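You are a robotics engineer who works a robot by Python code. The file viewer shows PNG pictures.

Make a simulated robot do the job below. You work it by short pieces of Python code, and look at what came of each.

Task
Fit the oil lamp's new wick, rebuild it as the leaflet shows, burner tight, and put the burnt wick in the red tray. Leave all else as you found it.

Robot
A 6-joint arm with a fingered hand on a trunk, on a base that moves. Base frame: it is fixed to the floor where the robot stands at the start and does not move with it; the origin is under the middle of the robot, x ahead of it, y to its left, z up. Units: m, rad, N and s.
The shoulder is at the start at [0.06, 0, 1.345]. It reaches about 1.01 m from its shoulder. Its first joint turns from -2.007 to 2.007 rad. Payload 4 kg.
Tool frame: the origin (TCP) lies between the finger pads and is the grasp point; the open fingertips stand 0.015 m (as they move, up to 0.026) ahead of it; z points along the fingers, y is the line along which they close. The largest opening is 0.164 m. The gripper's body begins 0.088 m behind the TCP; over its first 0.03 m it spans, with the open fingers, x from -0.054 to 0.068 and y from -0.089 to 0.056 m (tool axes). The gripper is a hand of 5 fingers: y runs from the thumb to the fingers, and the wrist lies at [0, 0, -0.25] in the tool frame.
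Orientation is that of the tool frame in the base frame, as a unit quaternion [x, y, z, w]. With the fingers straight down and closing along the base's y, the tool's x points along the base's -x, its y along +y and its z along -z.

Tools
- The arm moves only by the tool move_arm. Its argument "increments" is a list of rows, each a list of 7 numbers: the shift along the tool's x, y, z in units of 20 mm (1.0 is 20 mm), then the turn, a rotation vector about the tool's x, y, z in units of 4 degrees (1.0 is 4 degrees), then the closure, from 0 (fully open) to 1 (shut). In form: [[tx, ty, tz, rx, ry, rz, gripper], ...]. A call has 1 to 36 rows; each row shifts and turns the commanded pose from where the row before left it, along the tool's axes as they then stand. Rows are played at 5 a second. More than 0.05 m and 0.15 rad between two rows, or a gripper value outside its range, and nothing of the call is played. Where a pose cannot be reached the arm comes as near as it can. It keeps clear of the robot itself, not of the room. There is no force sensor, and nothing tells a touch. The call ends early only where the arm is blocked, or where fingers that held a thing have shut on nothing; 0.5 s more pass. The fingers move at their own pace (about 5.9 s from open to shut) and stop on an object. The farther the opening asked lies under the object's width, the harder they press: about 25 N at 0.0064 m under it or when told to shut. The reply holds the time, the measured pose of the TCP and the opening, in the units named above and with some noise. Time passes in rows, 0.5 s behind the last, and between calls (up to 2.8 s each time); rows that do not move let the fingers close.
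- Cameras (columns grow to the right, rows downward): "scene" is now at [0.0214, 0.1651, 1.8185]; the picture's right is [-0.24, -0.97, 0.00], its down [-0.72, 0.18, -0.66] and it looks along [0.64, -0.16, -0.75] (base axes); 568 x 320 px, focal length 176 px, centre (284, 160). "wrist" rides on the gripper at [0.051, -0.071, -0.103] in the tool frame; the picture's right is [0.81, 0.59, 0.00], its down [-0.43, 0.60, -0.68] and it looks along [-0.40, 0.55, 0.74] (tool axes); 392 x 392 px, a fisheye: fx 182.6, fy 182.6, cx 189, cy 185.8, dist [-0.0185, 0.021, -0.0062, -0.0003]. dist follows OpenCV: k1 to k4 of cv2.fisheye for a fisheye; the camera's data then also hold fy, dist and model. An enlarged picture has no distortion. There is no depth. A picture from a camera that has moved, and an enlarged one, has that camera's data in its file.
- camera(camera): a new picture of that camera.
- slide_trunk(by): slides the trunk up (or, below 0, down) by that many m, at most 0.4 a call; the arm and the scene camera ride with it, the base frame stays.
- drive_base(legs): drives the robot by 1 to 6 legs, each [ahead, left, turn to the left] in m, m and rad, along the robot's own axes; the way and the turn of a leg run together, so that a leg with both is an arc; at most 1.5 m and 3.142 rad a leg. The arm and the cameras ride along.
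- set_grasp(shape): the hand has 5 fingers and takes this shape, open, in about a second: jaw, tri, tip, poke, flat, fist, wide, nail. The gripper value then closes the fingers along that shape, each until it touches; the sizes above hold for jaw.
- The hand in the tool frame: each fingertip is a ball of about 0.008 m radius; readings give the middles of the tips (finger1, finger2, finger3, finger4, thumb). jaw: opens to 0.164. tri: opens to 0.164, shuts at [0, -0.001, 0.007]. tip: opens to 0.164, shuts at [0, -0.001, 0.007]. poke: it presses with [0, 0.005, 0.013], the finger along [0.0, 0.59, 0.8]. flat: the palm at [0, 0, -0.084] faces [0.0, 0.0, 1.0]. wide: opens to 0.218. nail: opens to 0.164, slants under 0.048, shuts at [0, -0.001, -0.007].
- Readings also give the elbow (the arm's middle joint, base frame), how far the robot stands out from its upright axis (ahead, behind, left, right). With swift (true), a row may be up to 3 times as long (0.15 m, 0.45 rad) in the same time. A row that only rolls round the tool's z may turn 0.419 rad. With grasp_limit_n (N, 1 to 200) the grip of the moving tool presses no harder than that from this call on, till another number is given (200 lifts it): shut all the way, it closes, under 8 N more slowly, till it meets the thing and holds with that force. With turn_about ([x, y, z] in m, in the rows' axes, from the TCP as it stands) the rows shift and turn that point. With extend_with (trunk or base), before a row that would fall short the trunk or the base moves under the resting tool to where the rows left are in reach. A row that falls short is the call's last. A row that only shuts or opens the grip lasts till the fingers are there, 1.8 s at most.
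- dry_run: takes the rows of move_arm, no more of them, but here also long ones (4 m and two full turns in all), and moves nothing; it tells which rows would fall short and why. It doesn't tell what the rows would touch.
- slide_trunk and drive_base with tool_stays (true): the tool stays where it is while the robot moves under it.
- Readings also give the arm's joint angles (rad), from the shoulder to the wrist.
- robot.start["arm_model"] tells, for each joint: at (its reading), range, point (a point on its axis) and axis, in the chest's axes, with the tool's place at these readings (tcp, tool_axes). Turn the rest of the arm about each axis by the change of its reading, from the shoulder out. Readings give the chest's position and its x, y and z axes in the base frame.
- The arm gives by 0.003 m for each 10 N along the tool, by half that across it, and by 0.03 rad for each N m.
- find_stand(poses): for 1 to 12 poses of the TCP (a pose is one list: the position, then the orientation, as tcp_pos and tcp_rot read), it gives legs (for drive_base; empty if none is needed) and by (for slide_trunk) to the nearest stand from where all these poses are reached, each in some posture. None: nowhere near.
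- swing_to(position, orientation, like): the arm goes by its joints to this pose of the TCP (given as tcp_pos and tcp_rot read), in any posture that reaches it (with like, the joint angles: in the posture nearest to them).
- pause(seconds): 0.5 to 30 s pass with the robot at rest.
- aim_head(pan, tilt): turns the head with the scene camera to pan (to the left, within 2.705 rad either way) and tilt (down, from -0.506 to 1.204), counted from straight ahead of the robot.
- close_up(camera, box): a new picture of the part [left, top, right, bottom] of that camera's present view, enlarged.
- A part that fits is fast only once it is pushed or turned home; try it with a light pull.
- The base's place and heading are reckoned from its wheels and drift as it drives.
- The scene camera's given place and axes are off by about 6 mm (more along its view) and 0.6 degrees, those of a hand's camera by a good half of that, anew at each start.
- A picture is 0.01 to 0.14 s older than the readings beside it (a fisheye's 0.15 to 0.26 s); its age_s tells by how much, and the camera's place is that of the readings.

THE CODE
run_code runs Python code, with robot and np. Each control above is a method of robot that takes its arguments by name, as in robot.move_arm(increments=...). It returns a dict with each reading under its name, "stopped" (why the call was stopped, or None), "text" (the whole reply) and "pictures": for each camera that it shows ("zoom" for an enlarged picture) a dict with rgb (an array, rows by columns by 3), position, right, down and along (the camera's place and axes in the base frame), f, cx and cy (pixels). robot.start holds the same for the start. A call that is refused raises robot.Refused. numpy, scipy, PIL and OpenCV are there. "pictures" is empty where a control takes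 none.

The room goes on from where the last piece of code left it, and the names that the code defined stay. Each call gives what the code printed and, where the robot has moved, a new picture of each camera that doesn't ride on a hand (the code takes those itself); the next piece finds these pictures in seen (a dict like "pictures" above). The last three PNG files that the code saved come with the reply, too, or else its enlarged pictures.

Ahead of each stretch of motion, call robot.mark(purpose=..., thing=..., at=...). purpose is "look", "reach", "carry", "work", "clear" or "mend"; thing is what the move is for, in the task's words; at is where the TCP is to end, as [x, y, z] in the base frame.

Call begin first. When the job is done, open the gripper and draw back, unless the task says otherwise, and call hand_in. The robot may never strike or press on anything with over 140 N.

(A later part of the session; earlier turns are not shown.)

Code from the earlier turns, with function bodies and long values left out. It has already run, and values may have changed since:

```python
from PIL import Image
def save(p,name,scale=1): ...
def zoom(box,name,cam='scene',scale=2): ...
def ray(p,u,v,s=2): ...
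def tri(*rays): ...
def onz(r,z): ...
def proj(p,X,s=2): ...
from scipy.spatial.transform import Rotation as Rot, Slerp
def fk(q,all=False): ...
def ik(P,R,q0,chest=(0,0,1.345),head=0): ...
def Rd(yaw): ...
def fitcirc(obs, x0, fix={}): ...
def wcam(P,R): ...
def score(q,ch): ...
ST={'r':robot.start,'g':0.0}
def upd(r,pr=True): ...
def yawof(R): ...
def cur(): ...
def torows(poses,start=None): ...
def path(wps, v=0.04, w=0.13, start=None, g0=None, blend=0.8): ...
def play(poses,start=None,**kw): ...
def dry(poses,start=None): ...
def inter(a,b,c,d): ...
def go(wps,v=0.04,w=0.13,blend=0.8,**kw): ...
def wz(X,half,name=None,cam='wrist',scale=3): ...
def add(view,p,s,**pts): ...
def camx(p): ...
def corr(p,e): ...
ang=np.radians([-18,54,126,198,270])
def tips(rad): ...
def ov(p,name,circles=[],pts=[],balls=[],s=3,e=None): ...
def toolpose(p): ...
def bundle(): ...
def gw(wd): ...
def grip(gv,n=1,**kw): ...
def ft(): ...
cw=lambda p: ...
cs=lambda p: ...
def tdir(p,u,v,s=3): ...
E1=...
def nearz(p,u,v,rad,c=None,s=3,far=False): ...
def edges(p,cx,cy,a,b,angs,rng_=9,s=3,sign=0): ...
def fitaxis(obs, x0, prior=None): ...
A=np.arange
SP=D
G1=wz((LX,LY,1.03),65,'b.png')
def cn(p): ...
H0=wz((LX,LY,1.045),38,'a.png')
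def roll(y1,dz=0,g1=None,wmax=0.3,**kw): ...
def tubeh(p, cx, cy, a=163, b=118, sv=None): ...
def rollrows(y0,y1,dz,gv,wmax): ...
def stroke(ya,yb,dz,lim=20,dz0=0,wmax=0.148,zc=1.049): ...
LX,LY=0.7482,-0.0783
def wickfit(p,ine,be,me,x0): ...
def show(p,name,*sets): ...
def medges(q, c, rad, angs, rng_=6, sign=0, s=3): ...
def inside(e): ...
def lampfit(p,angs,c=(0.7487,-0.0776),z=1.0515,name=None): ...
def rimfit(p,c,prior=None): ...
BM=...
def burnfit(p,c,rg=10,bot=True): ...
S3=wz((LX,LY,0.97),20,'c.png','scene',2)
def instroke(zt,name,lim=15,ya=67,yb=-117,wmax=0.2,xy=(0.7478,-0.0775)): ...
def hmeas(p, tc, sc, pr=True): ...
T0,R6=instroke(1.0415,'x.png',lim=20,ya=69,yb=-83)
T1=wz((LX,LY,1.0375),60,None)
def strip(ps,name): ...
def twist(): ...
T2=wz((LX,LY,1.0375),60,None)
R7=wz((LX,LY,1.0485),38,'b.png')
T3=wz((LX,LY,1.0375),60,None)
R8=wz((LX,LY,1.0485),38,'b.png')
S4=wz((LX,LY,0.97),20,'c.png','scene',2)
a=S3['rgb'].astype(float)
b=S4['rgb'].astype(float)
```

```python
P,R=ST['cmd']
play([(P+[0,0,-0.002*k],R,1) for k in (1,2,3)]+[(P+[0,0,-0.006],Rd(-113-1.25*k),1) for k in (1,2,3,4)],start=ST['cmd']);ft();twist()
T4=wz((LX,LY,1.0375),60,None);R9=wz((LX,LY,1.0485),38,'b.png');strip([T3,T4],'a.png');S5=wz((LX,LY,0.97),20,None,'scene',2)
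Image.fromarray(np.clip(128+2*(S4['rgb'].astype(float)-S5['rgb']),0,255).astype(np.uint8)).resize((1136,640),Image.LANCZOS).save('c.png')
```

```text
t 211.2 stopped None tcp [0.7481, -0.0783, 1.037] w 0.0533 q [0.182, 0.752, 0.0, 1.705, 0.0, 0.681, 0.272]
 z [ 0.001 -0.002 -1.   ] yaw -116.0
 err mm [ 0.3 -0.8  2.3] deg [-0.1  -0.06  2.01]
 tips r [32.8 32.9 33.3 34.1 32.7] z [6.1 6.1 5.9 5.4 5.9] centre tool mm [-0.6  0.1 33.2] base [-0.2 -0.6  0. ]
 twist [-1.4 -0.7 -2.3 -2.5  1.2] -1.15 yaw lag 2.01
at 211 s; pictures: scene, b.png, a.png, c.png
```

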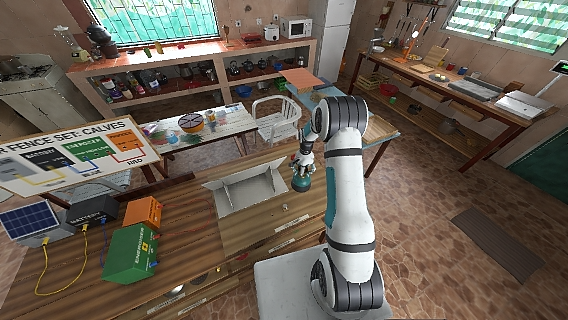

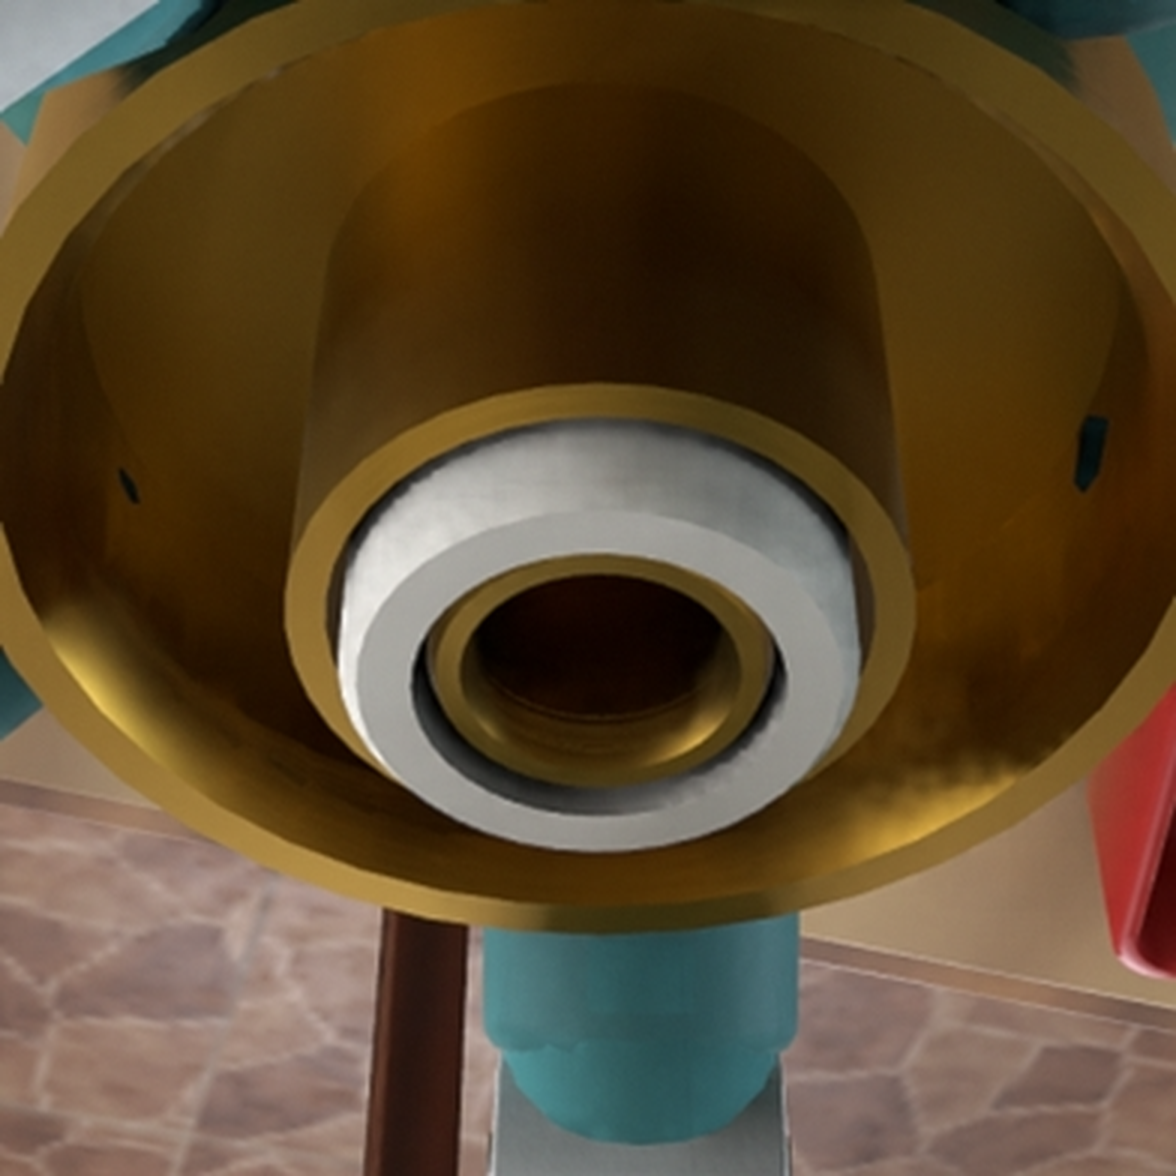

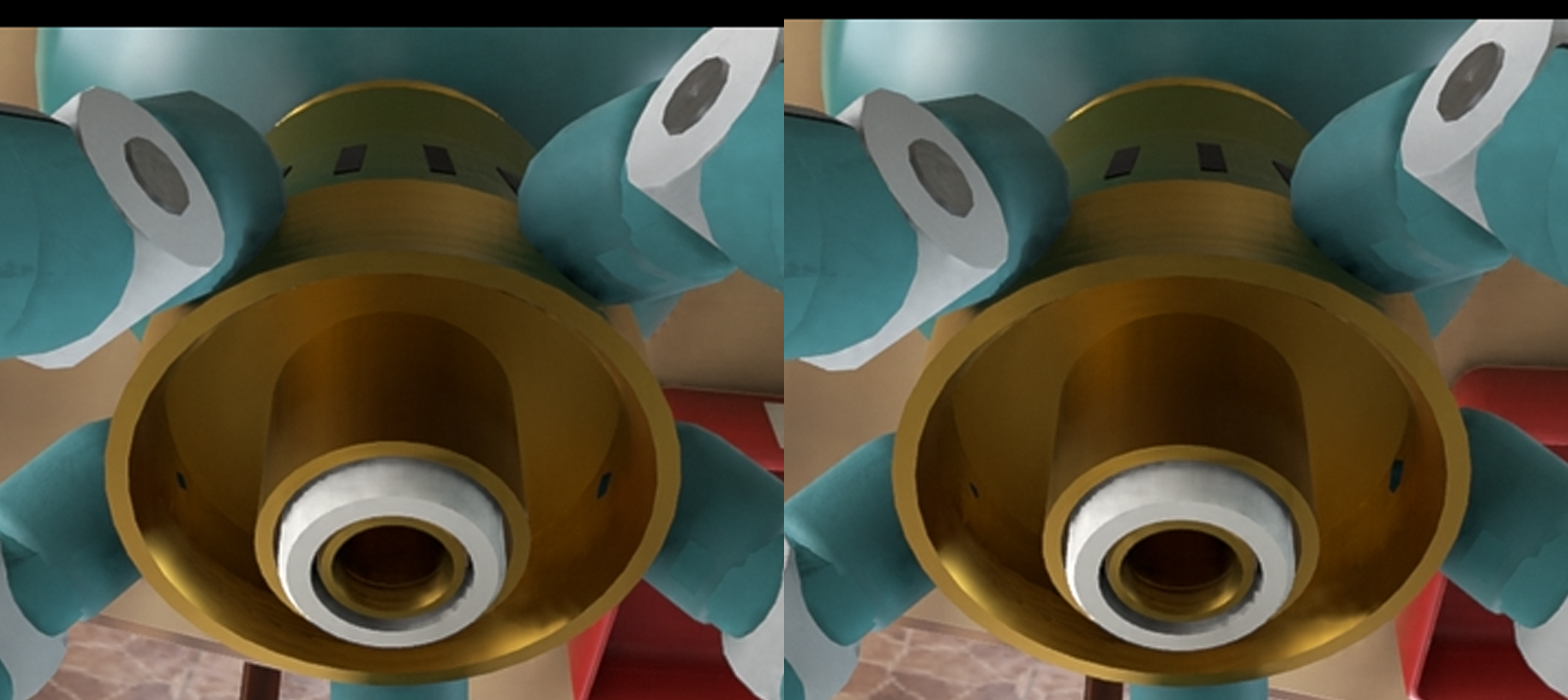

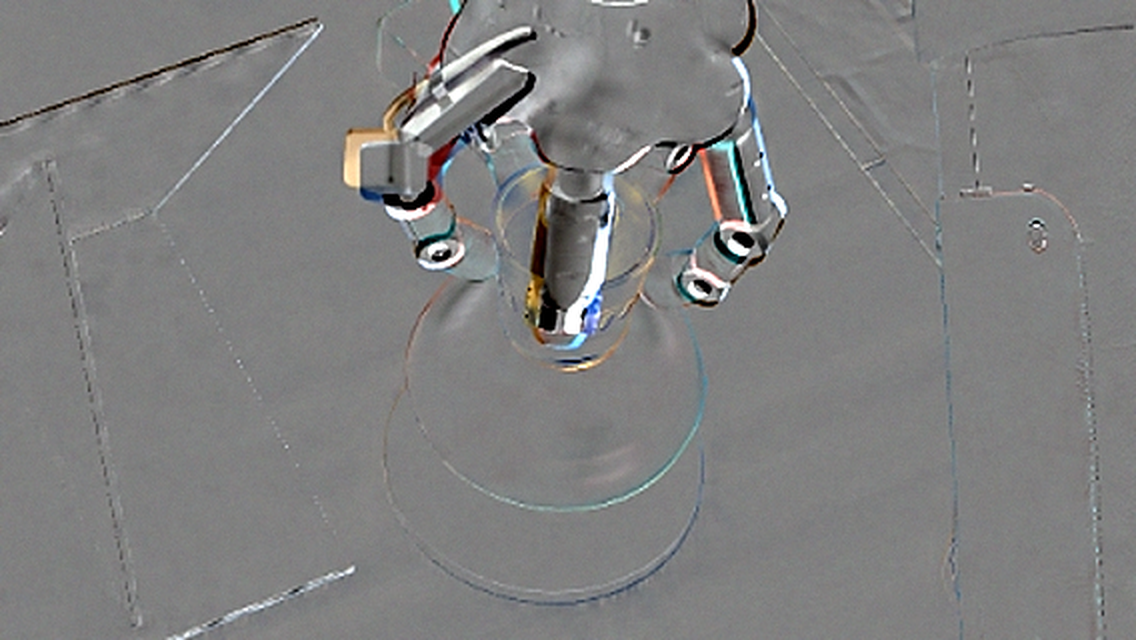

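```python
print(hmeas(R9,(600,672,139,97),(600,613,316,230)))
robot.mark(purpose='clear',thing='burner',at=[0.748,-0.078,1.09])
grip(gw(0.074))
T5=wz((LX,LY,1.03),62,'a.png')
SH=np.array([0.6095,0.0578])
robot.mark(purpose='reach',thing='flame spreader',at=[0.6095,0.0578,0.929])
go([((0.748,-0.0785,1.09),Rd(-108),None,0.016),((0.68,-0.068,1.092),Rd(-82),gw(0.062)),((0.618,0.02,1.06),Rd(-45),gw(0.046)),((*SH,0.975),Rd(-20),gw(0.044)),((*SH,0.929),None,None,0.015)],v=0.035);ft()
U1=wz((*SH,0.92),40,'b.png');U2=wz((LX,LY,1.0),20,'c.png','scene',2);print(toolpose(U1)[0])
```

```text
{'x': 0.748, 'y': -0.0792, 'z': 1.0477, 'tx': -0.0002, 'ty': -0.0016, 'h': 0.0031, 'r': 0.0061} rms 0.28
0.0030588950004354957
t 212.5 stopped None tcp [0.7459, -0.0795, 1.0327] w 0.0744 q [0.183, 0.757, 0.0, 1.71, 0.005, 0.672, 0.297]
 z [ 0.002  0.004 -1.   ] yaw -117.7
 tips r [45.  44.8 44.9 43.7 45.7] z [5.9 5.9 6.3 7.1 5.6] centre tool mm [ 0.4 -0.2 44.8] base [0.  0.5 0. ]
t 217.3 stopped None tcp [0.6091, 0.0564, 0.9253] w 0.0445 q [-0.084, 0.801, 0.0, 2.121, 0.014, 0.215, -1.159]
 z [ 0.003  0.004 -1.   ] yaw -19.7
 err mm [-0.4 -1.4 -3.7] deg [ 0.21 -0.15  0.3 ]
 tips r [30.9 29.7 30.2 30.7 30.3] z [6.1 7.  5.7 6.6 6.8] centre tool mm [-0.  -0.3 30.4] base [-0.1 -0.3  0. ]
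[0.60929825 0.05699844 0.92687025]
at 217 s; pictures: scene, a.png, b.png, c.png
```

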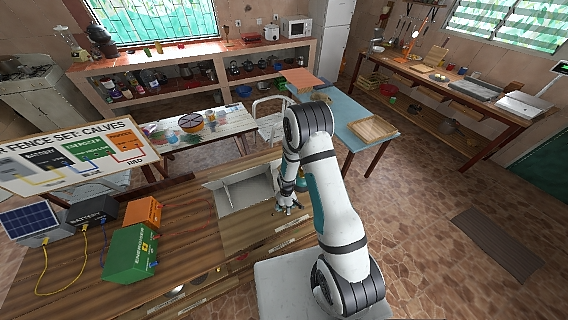

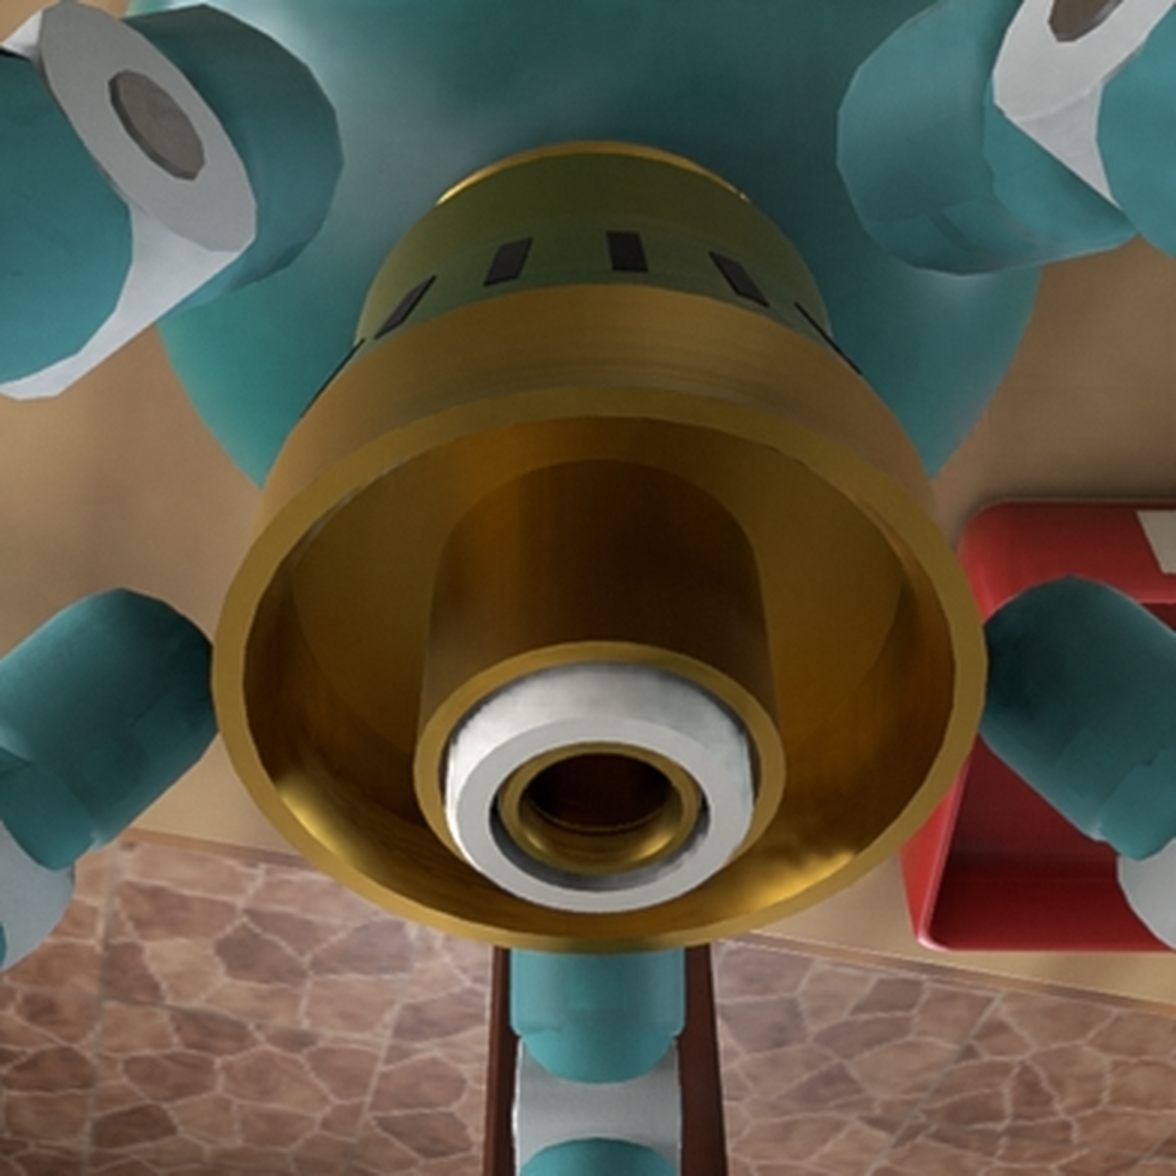

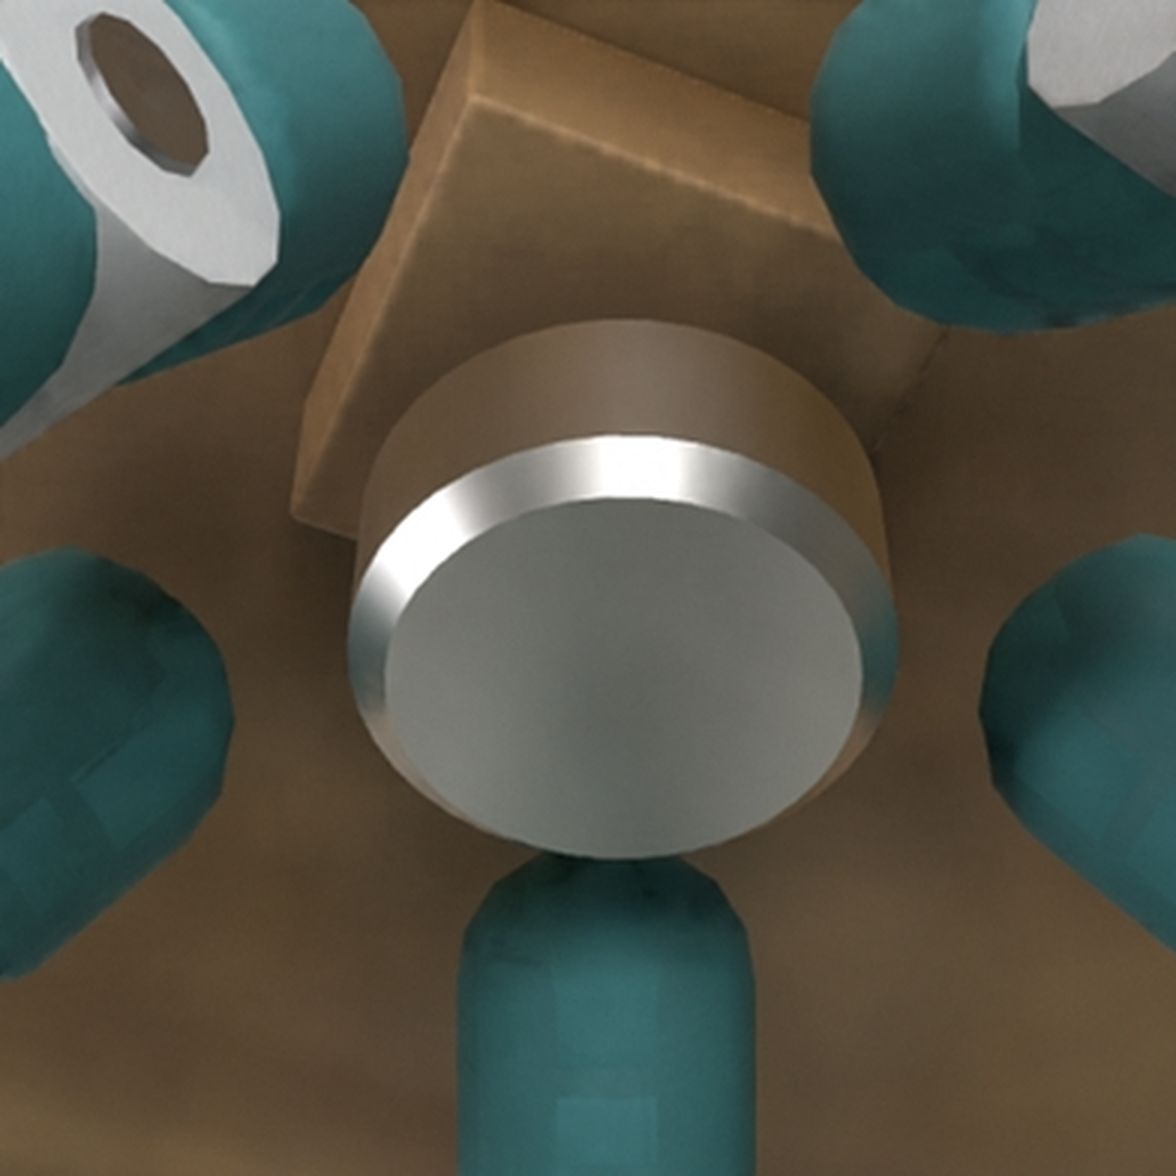

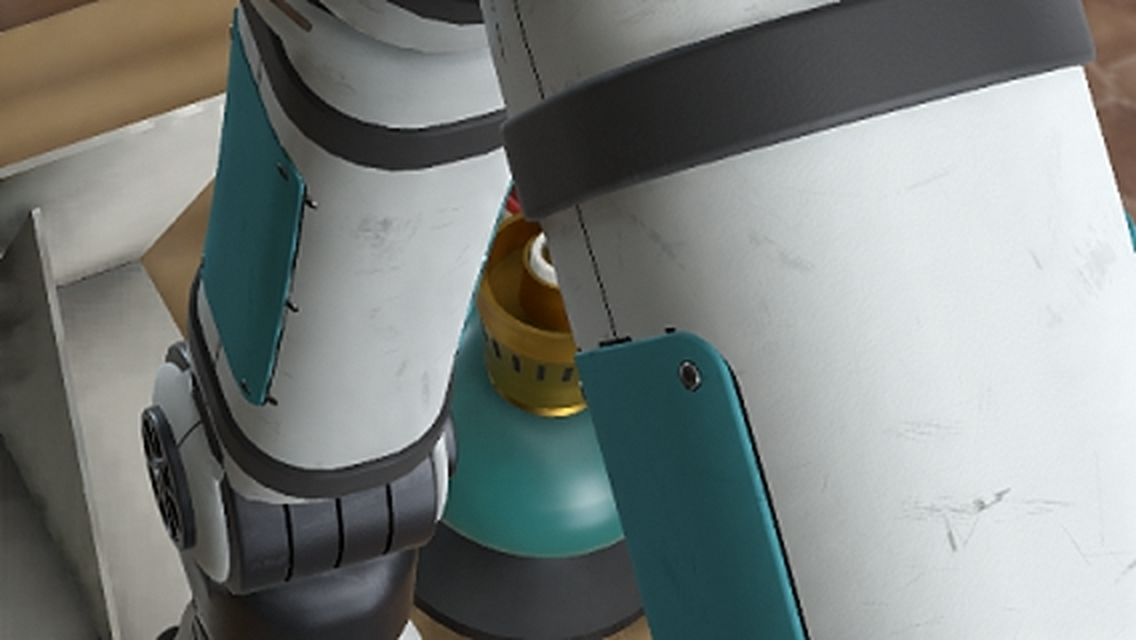

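```python
ST['cmd']=(ST['cmd'][0]+[-0.0003,-0.001,-0.0025],ST['cmd'][1]);U1['cmd']=ST['cmd']
ta_=np.r_[A(150,391,10),A(70,111,10)]
topU=edges(U1,624,678,238,181,ta_,7);hbU=edges(U1,622,530,263,212,A(215,326,10),8)
D=fitaxis([(cn(U1),topU,0,SP['r0']),(cn(U1),hbU,SP['h2'],SP['r1'])],dict(x=SH[0],y=SH[1],z=0.929,tx=0,ty=0));print(ST['cmd'][0])
P=ST['cmd'][0]
# at the first grip the head was seen (+1.4,+0.8) mm off where the fingers then held it (+0.6,+1.1)
tgt=np.array([D['x']-0.0008,D['y']-0.0002,D['z']+0.0003]);print(tgt-P)
assert np.abs(tgt-P).max()<0.004
go([(tgt,None,gw(0.038))],blend=0)
grip(1,grasp_limit_n=8)
U3=wz((*SH,0.92),40,'a.png')
robot.mark(purpose='carry',thing='flame spreader',at=[0.748,-0.079,1.073])
if 0.017<ST['r']['grip_width']<0.032:
    P=tgt
    go([((P[0],P[1],0.945),None,None,0.006),((P[0],P[1],0.97),None,None,0.02),((0.61,0.04,1.04),None,None),((0.66,-0.065,1.115),None,None),((0.7472,-0.0795,1.115),None,None),((0.7472,-0.0795,1.103),None,None,0.008)],v=0.033);ft()
    V1=wz((LX,LY,1.075),36,'b.png');V2=wz((LX,LY,1.07),10,'c.png','scene');print(toolpose(V1)[0])
```

```text
{'x': 0.6111, 'y': 0.0589, 'z': 0.9266, 'tx': -0.0024, 'ty': -0.0019} rms 0.49
[0.6092 0.0568 0.9265]
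[0.00109497 0.00188935 0.00041156]
t 218.2 stopped None tcp [0.6108, 0.0586, 0.9281] w 0.0392 q [-0.086, 0.799, 0.0, 2.115, 0.014, 0.222, -1.154]
 z [ 0.003  0.004 -1.   ] yaw -19.7
 err mm [ 0.5 -0.1  1.2] deg [ 0.21 -0.15  0.3 ]
t 219.5 stopped None tcp [0.6106, 0.0585, 0.9279] w 0.0228 q [-0.086, 0.799, 0.0, 2.115, 0.012, 0.222, -1.154]
 z [ 0.003  0.004 -1.   ] yaw -19.7
 tips r [19.8 19.1 19.7 17.7 17.9] z [6.3 6.7 5.6 6.8 5.9] centre tool mm [ 0.6  0.8 18.9] base [-0.3  0.9  0. ]
t 223.6 stopped None tcp [0.7474, -0.0786, 1.1021] w 0.0229 q [0.183, 0.625, 0.0, 1.723, 0.005, 0.792, -1.415]
 z [ 0.001  0.004 -1.   ] yaw -19.7
 err mm [ 0.2  0.9 -0.9] deg [ 0.23 -0.04  0.3 ]
 tips r [19.8 19.1 19.7 17.7 17.9] z [6.3 6.7 5.6 6.8 5.9] centre tool mm [ 0.6  0.8 18.9] base [-0.3  0.9  0. ]
[ 0.74748686 -0.07863323  1.10322444]
at 224 s; pictures: scene, a.png, b.png, c.png
```

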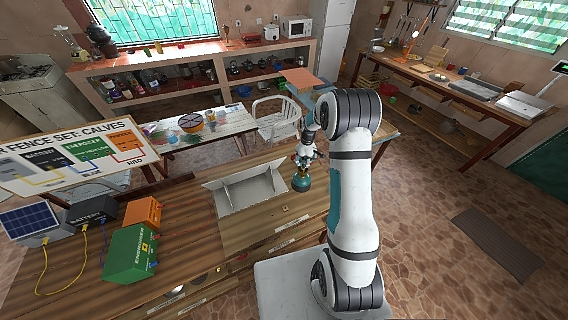

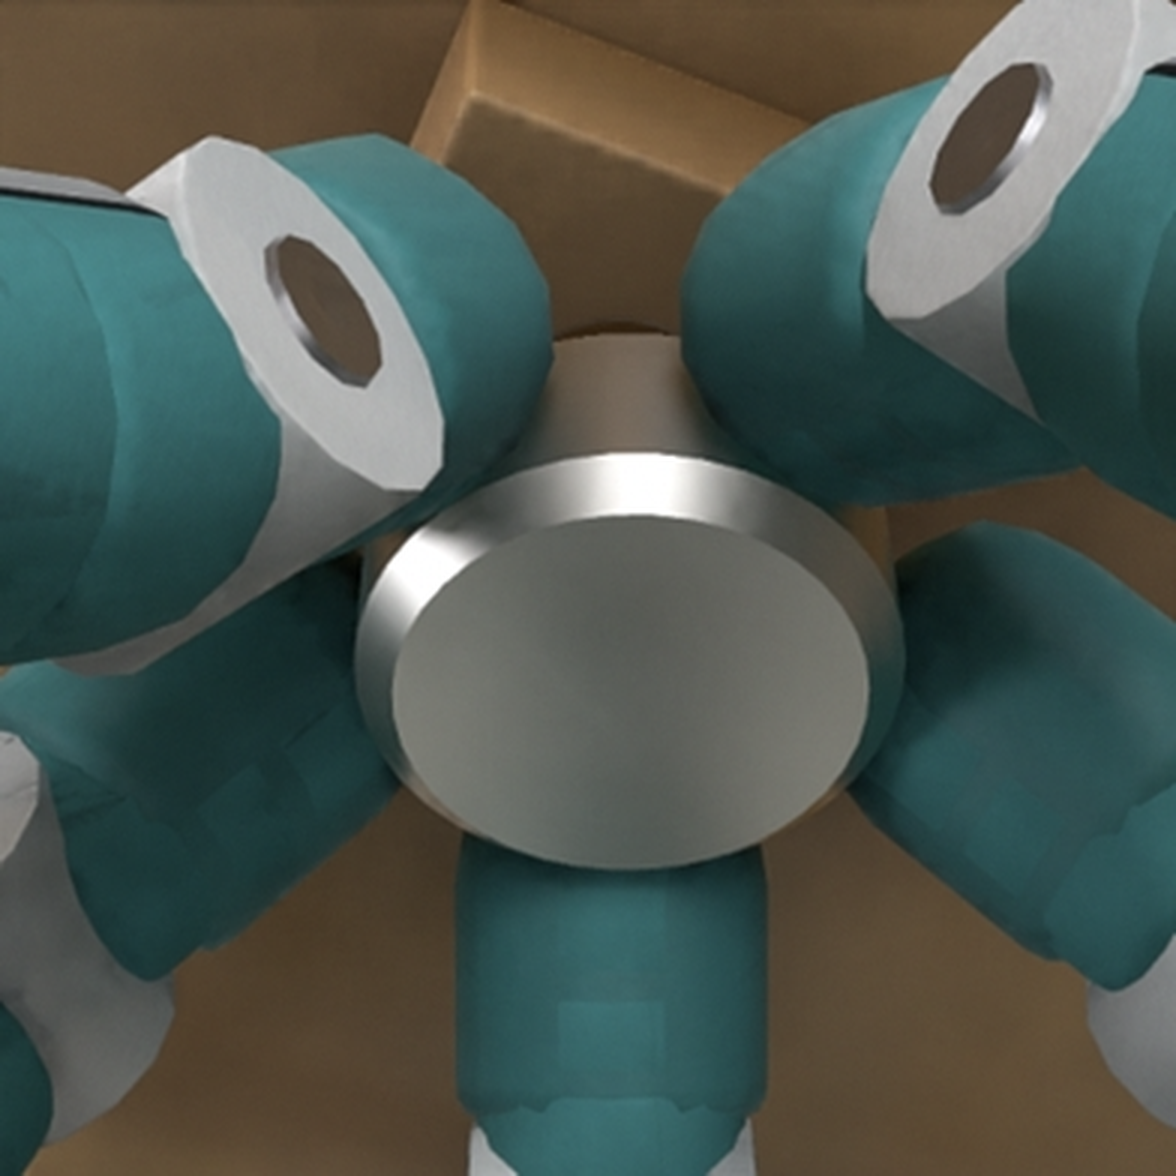

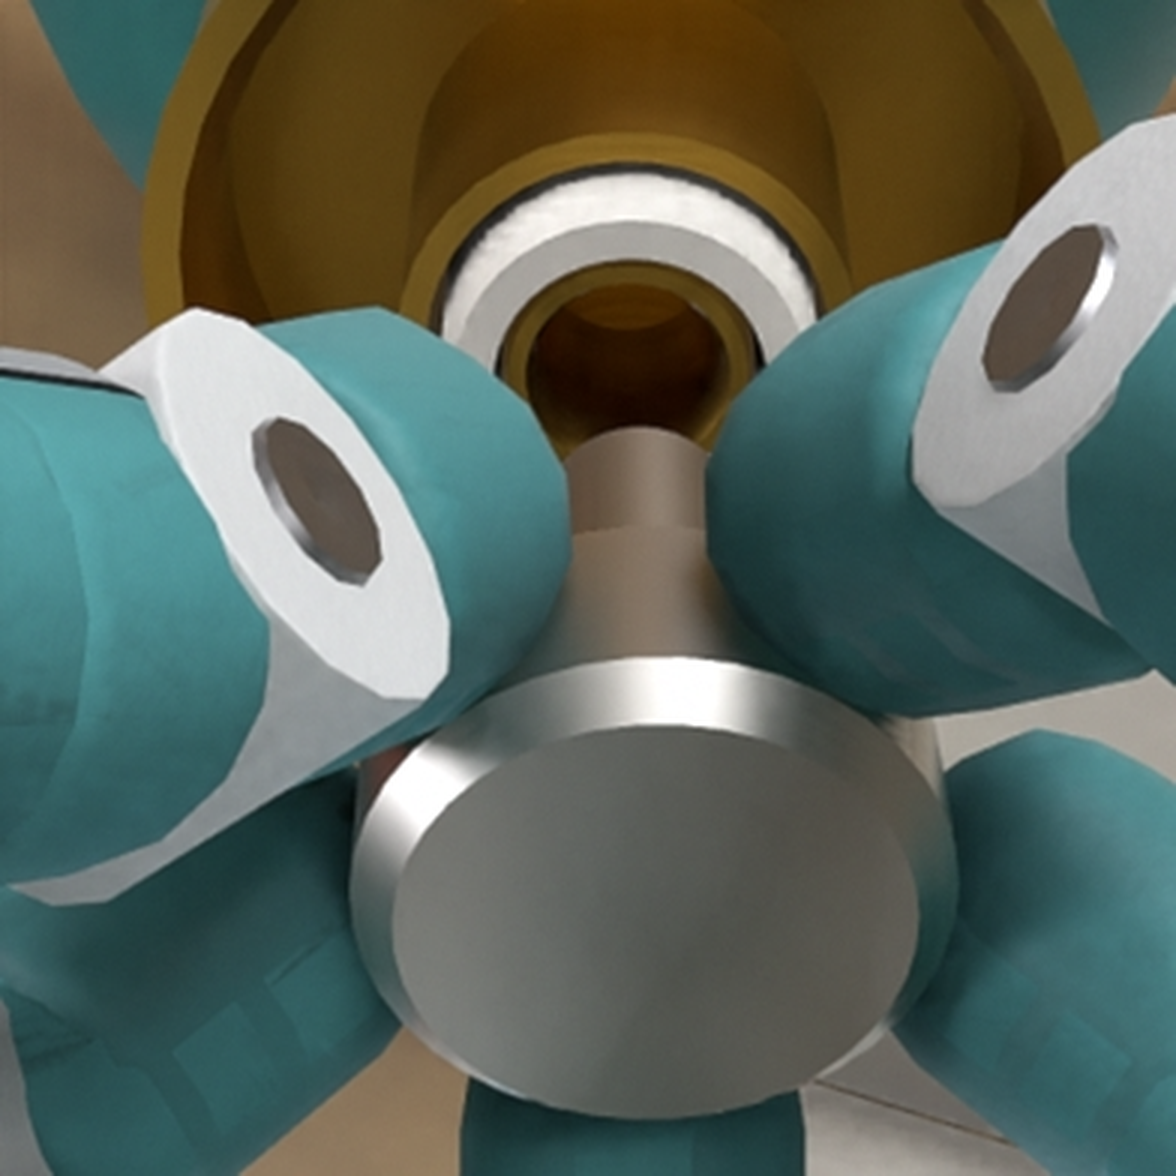

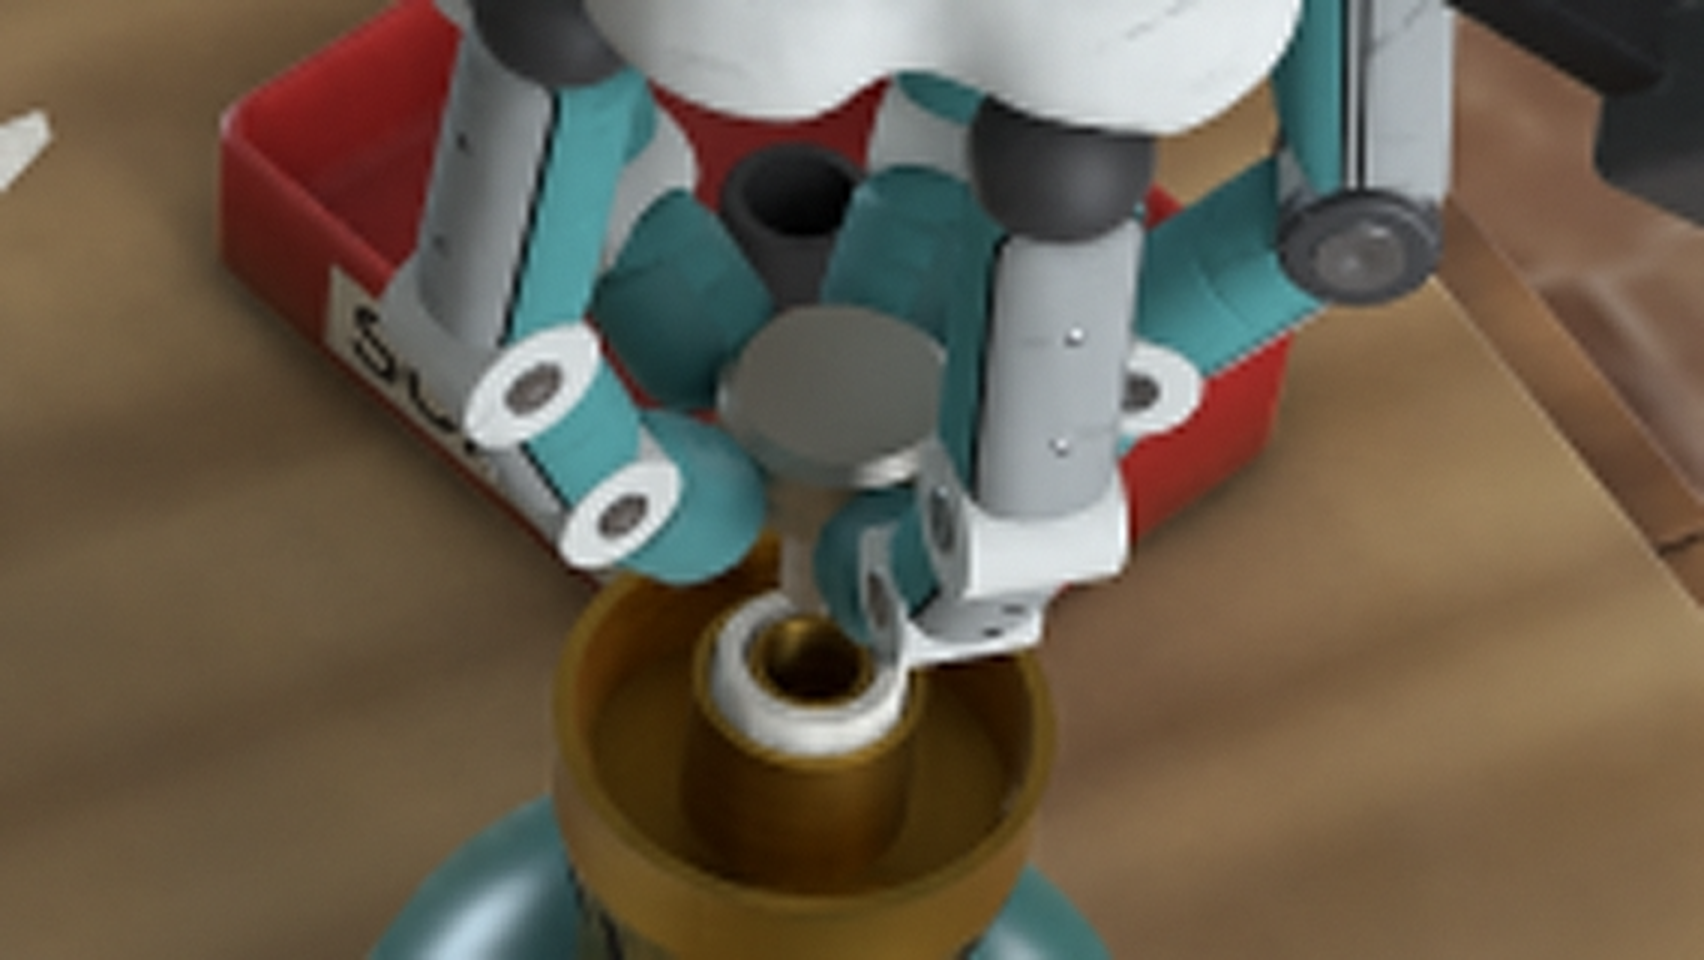

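```python
topV=edges(V1,656,921,263,198,ta_,7);bevV=edges(V1,654,886,305,230,np.r_[A(200,341,10),170,10],7);pV=edges(V1,638,513,93,87,A(228,316,8),6)
DV=fitaxis([(cn(V1),topV,0,SP['r0']),(cn(V1),bevV,SP['h1'],SP['r1']),(cn(V1),pV,-0.0355,0.0052)],dict(x=LX,y=LY,z=1.103,tx=0,ty=0))
pin=np.array([DV['x']-0.0355*DV['tx'],DV['y']-0.0355*DV['ty'],DV['z']-0.0355]);print('pin',pin.round(4))
sV=edges(V1,627,343,229,212,A(195,341,8),7);rV=inside(edges(V1,627,262,486,470,np.r_[A(175,210,5),A(328,343,4)],10))
DT=fitaxis([(cn(V1),sV,0,0.0139),(cn(V1),rV,-BM['hs'],0.030)],dict(x=LX,y=LY,z=1.049,tx=0,ty=0),dict(tx=(0.001,.002),ty=(0.003,.002)))
show(V1,'a.png',topV,bevV,pV,sV,rV)
# same scale check in the first picture, where the spreader still sat in the lamp
sE=edges(E1,611,520,169,138,A(185,356,8),6);rE=inside(edges(E1,611,440,352,300,np.r_[A(130,166,6),A(15,52,6),A(245,296,10)],10))
fitaxis([(cw(E1),sE,0,0.0139),(cw(E1),rE,-BM['hs'],0.030)],dict(x=LX,y=LY,z=1.049,tx=0,ty=0),dict(tx=(0,.002),ty=(0,.002)));print(SP['x'],SP['y'],SP['z'])
q=cs(V2);print('scene',onz(ray(q,812,660,3),DT['z']+0.003),onz(ray(q,843,383,3),DV['z']))
```

```text
{'x': 0.7479, 'y': -0.0776, 'z': 1.1037, 'tx': 0.0084, 'ty': 0.0231} rms 0.41
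pin [ 0.7476 -0.0784  1.0682]
{'x': 0.7483, 'y': -0.0785, 'z': 1.0497, 'tx': 0.0009, 'ty': 0.0031} rms 0.22
{'x': 0.7488, 'y': -0.078, 'z': 1.05, 'tx': 0.0027, 'ty': -0.0007} rms 0.94
0.7492122448528051 -0.07783852782639566 1.0727000001445819
scene [ 0.7489 -0.08    1.0527] [ 0.748  -0.0788  1.1037]
at 224 s; pictures: a.png
```

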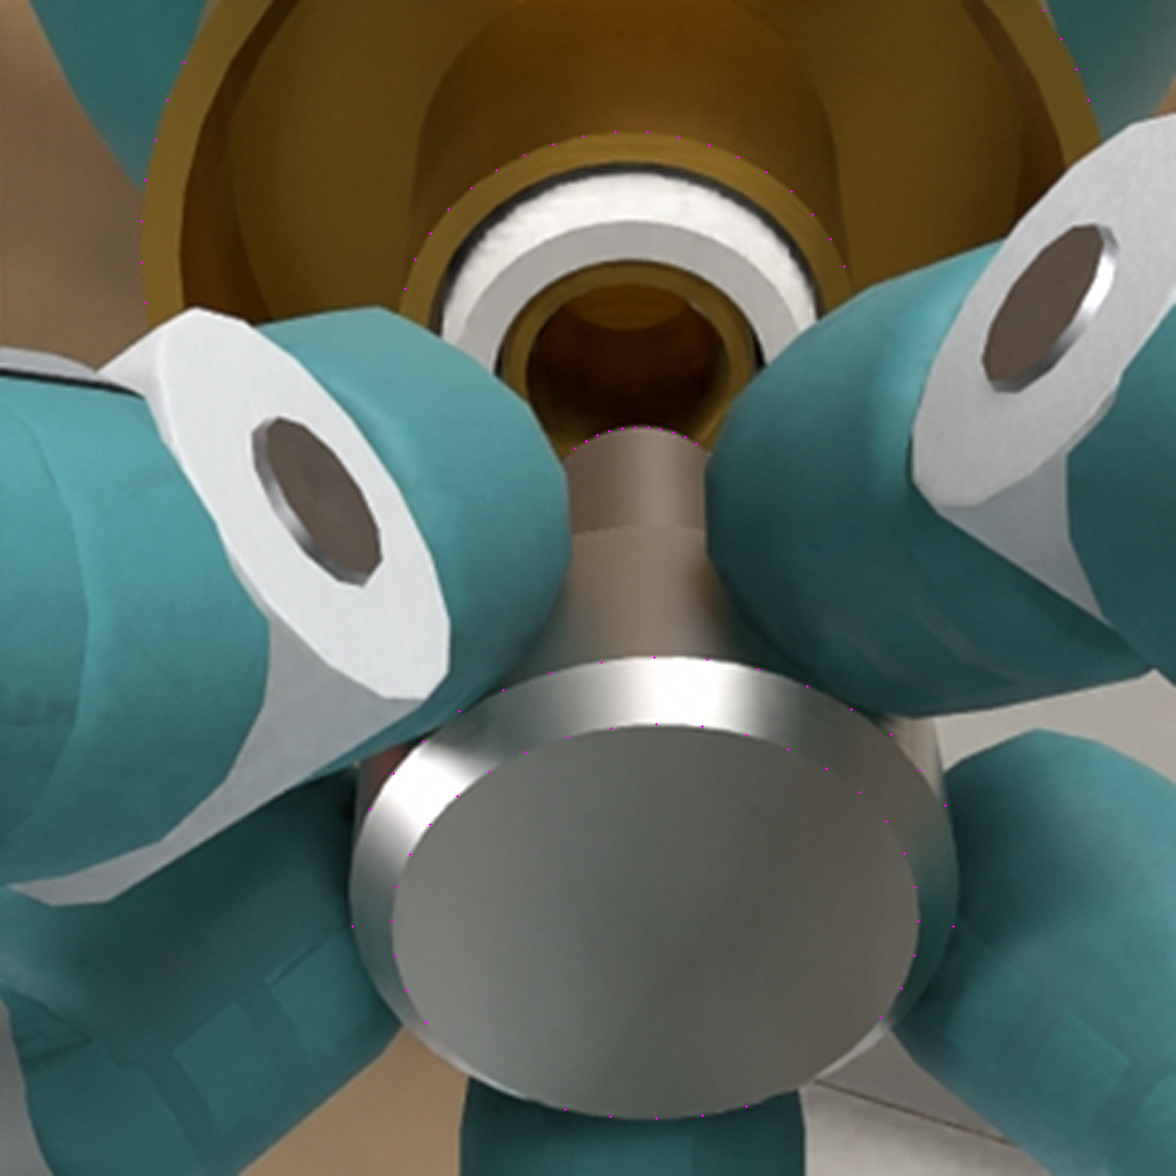

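```python
Rs=Rot.from_rotvec([0.019,-0.007,0]).as_matrix()@ST['cmd'][1]
go([((0.7479,-0.0801,1.094),Rs,None,0.004),((0.7479,-0.0801,1.084),None,None,0.0025)],blend=0.5);ft()
V3=wz((LX,LY,1.062),36,'a.png');V4=wz((LX,LY,1.06),10,'c.png','scene',2);print(toolpose(V3)[0])
```

```text
t 225.6 stopped None tcp [0.7481, -0.0801, 1.0827] w 0.0229 q [0.192, 0.661, 0.0, 1.719, 0.026, 0.759, -1.44]
 z [ 0.005  0.017 -1.   ] yaw -19.7
 err mm [ 0.2  0.  -1.3] deg [-0.09  0.11  0.3 ]
 tips r [19.8 19.1 19.7 17.7 17.9] z [6.3 6.7 5.6 6.8 5.9] centre tool mm [ 0.6  0.8 18.9] base [-0.3  0.9  0. ]
[ 0.74761524 -0.0811849   1.08367477]
at 226 s; pictures: scene, a.png, c.png
```

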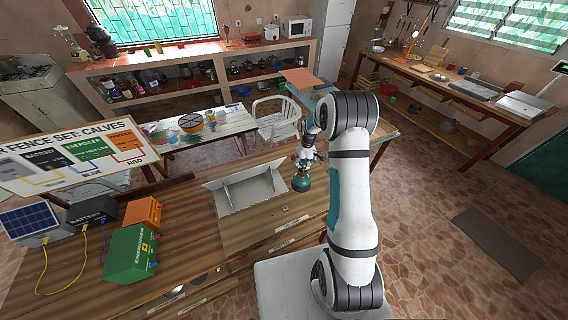

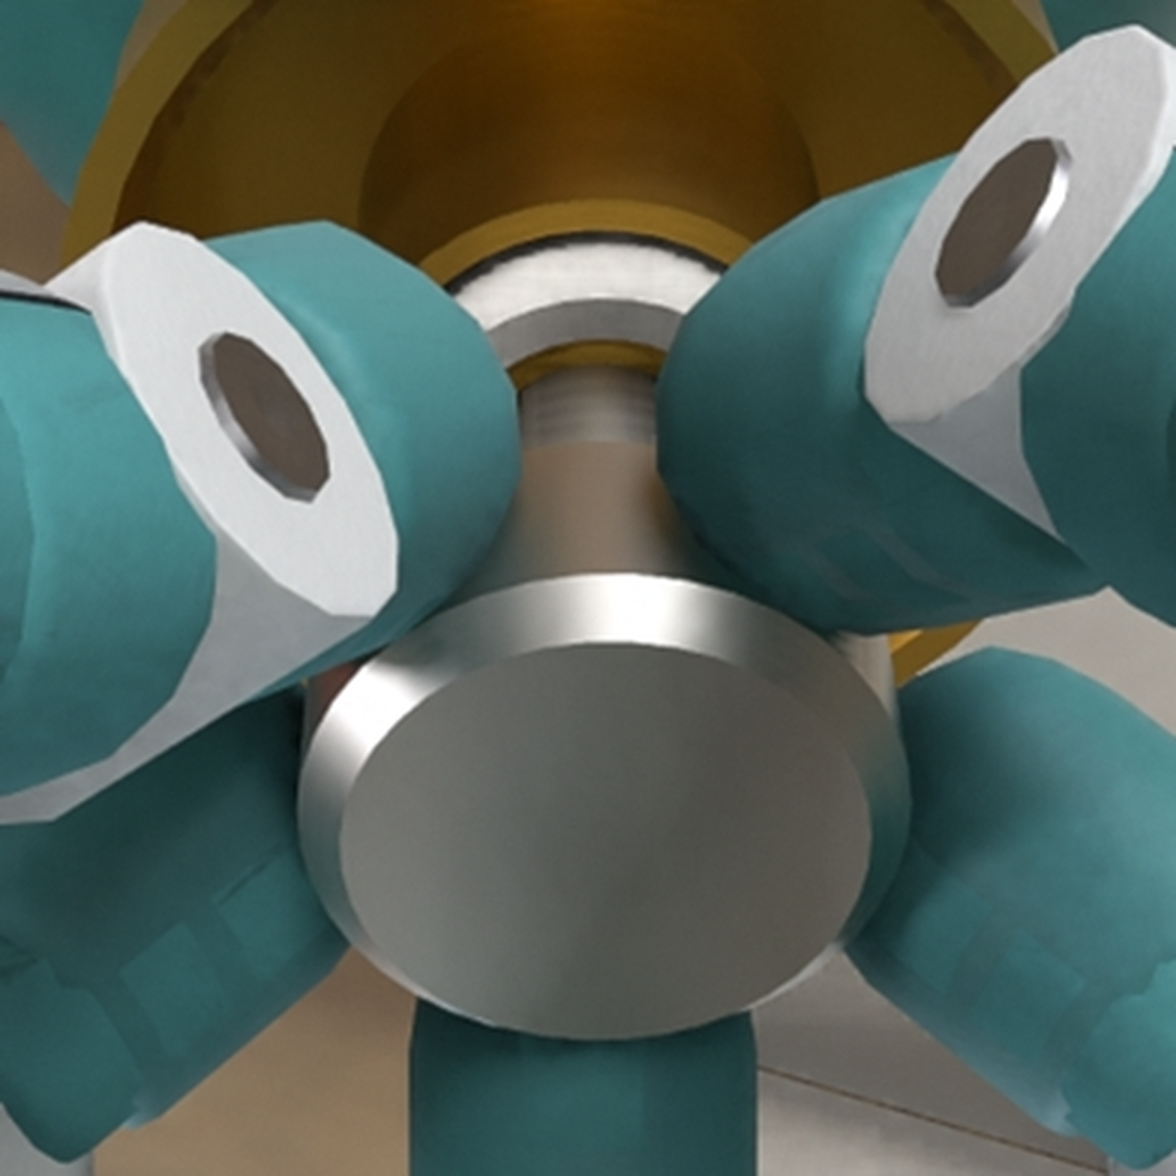

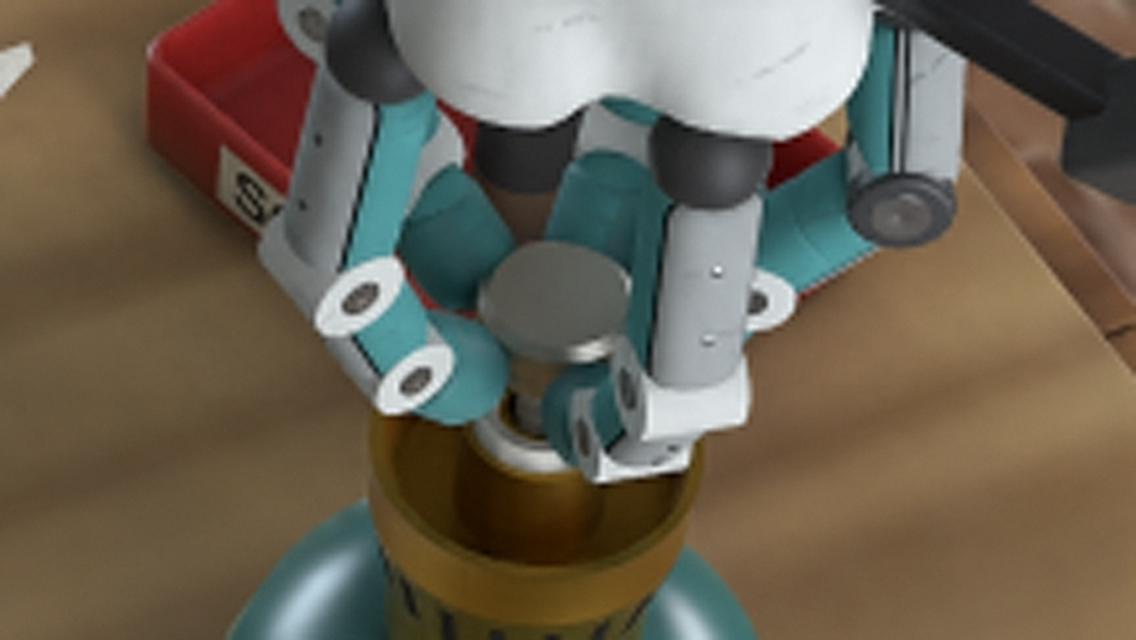

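```python
go([((0.7479,-0.0797,1.0705),None,None,0.003)],blend=0.5);ft()
robot.mark(purpose='clear',thing='flame spreader',at=[0.748,-0.08,1.115])
grip(gw(0.046))
V5=wz((LX,LY,1.06),55,'a.png');print(toolpose(V5)[0])
```

```text
t 227.1 stopped None tcp [0.7483, -0.0794, 1.0708] w 0.0228 q [0.19, 0.684, 0.0, 1.716, 0.026, 0.738, -1.438]
 z [ 0.007  0.017 -1.   ] yaw -19.7
 err mm [0.4 0.3 0.3] deg [-0.11 -0.01  0.3 ]
 tips r [19.8 19.1 19.7 17.7 17.9] z [6.3 6.7 5.6 6.8 5.9] centre tool mm [ 0.6  0.8 18.9] base [-0.3  0.9  0. ]
t 228.5 stopped None tcp [0.748, -0.0785, 1.0686] w 0.0464 q [0.192, 0.686, 0.0, 1.717, 0.026, 0.737, -1.438]
 z [ 0.005  0.017 -1.   ] yaw -19.7
 tips r [30.3 30.7 30.6 30.8 30.7] z [5.8 5.9 6.5 6.3 6.4] centre tool mm [-0.2 -0.  30.6] base [ 0.1 -0.1 -0. ]
[ 0.74831548 -0.08061604  1.06946634]
at 229 s; pictures: scene, a.png
```

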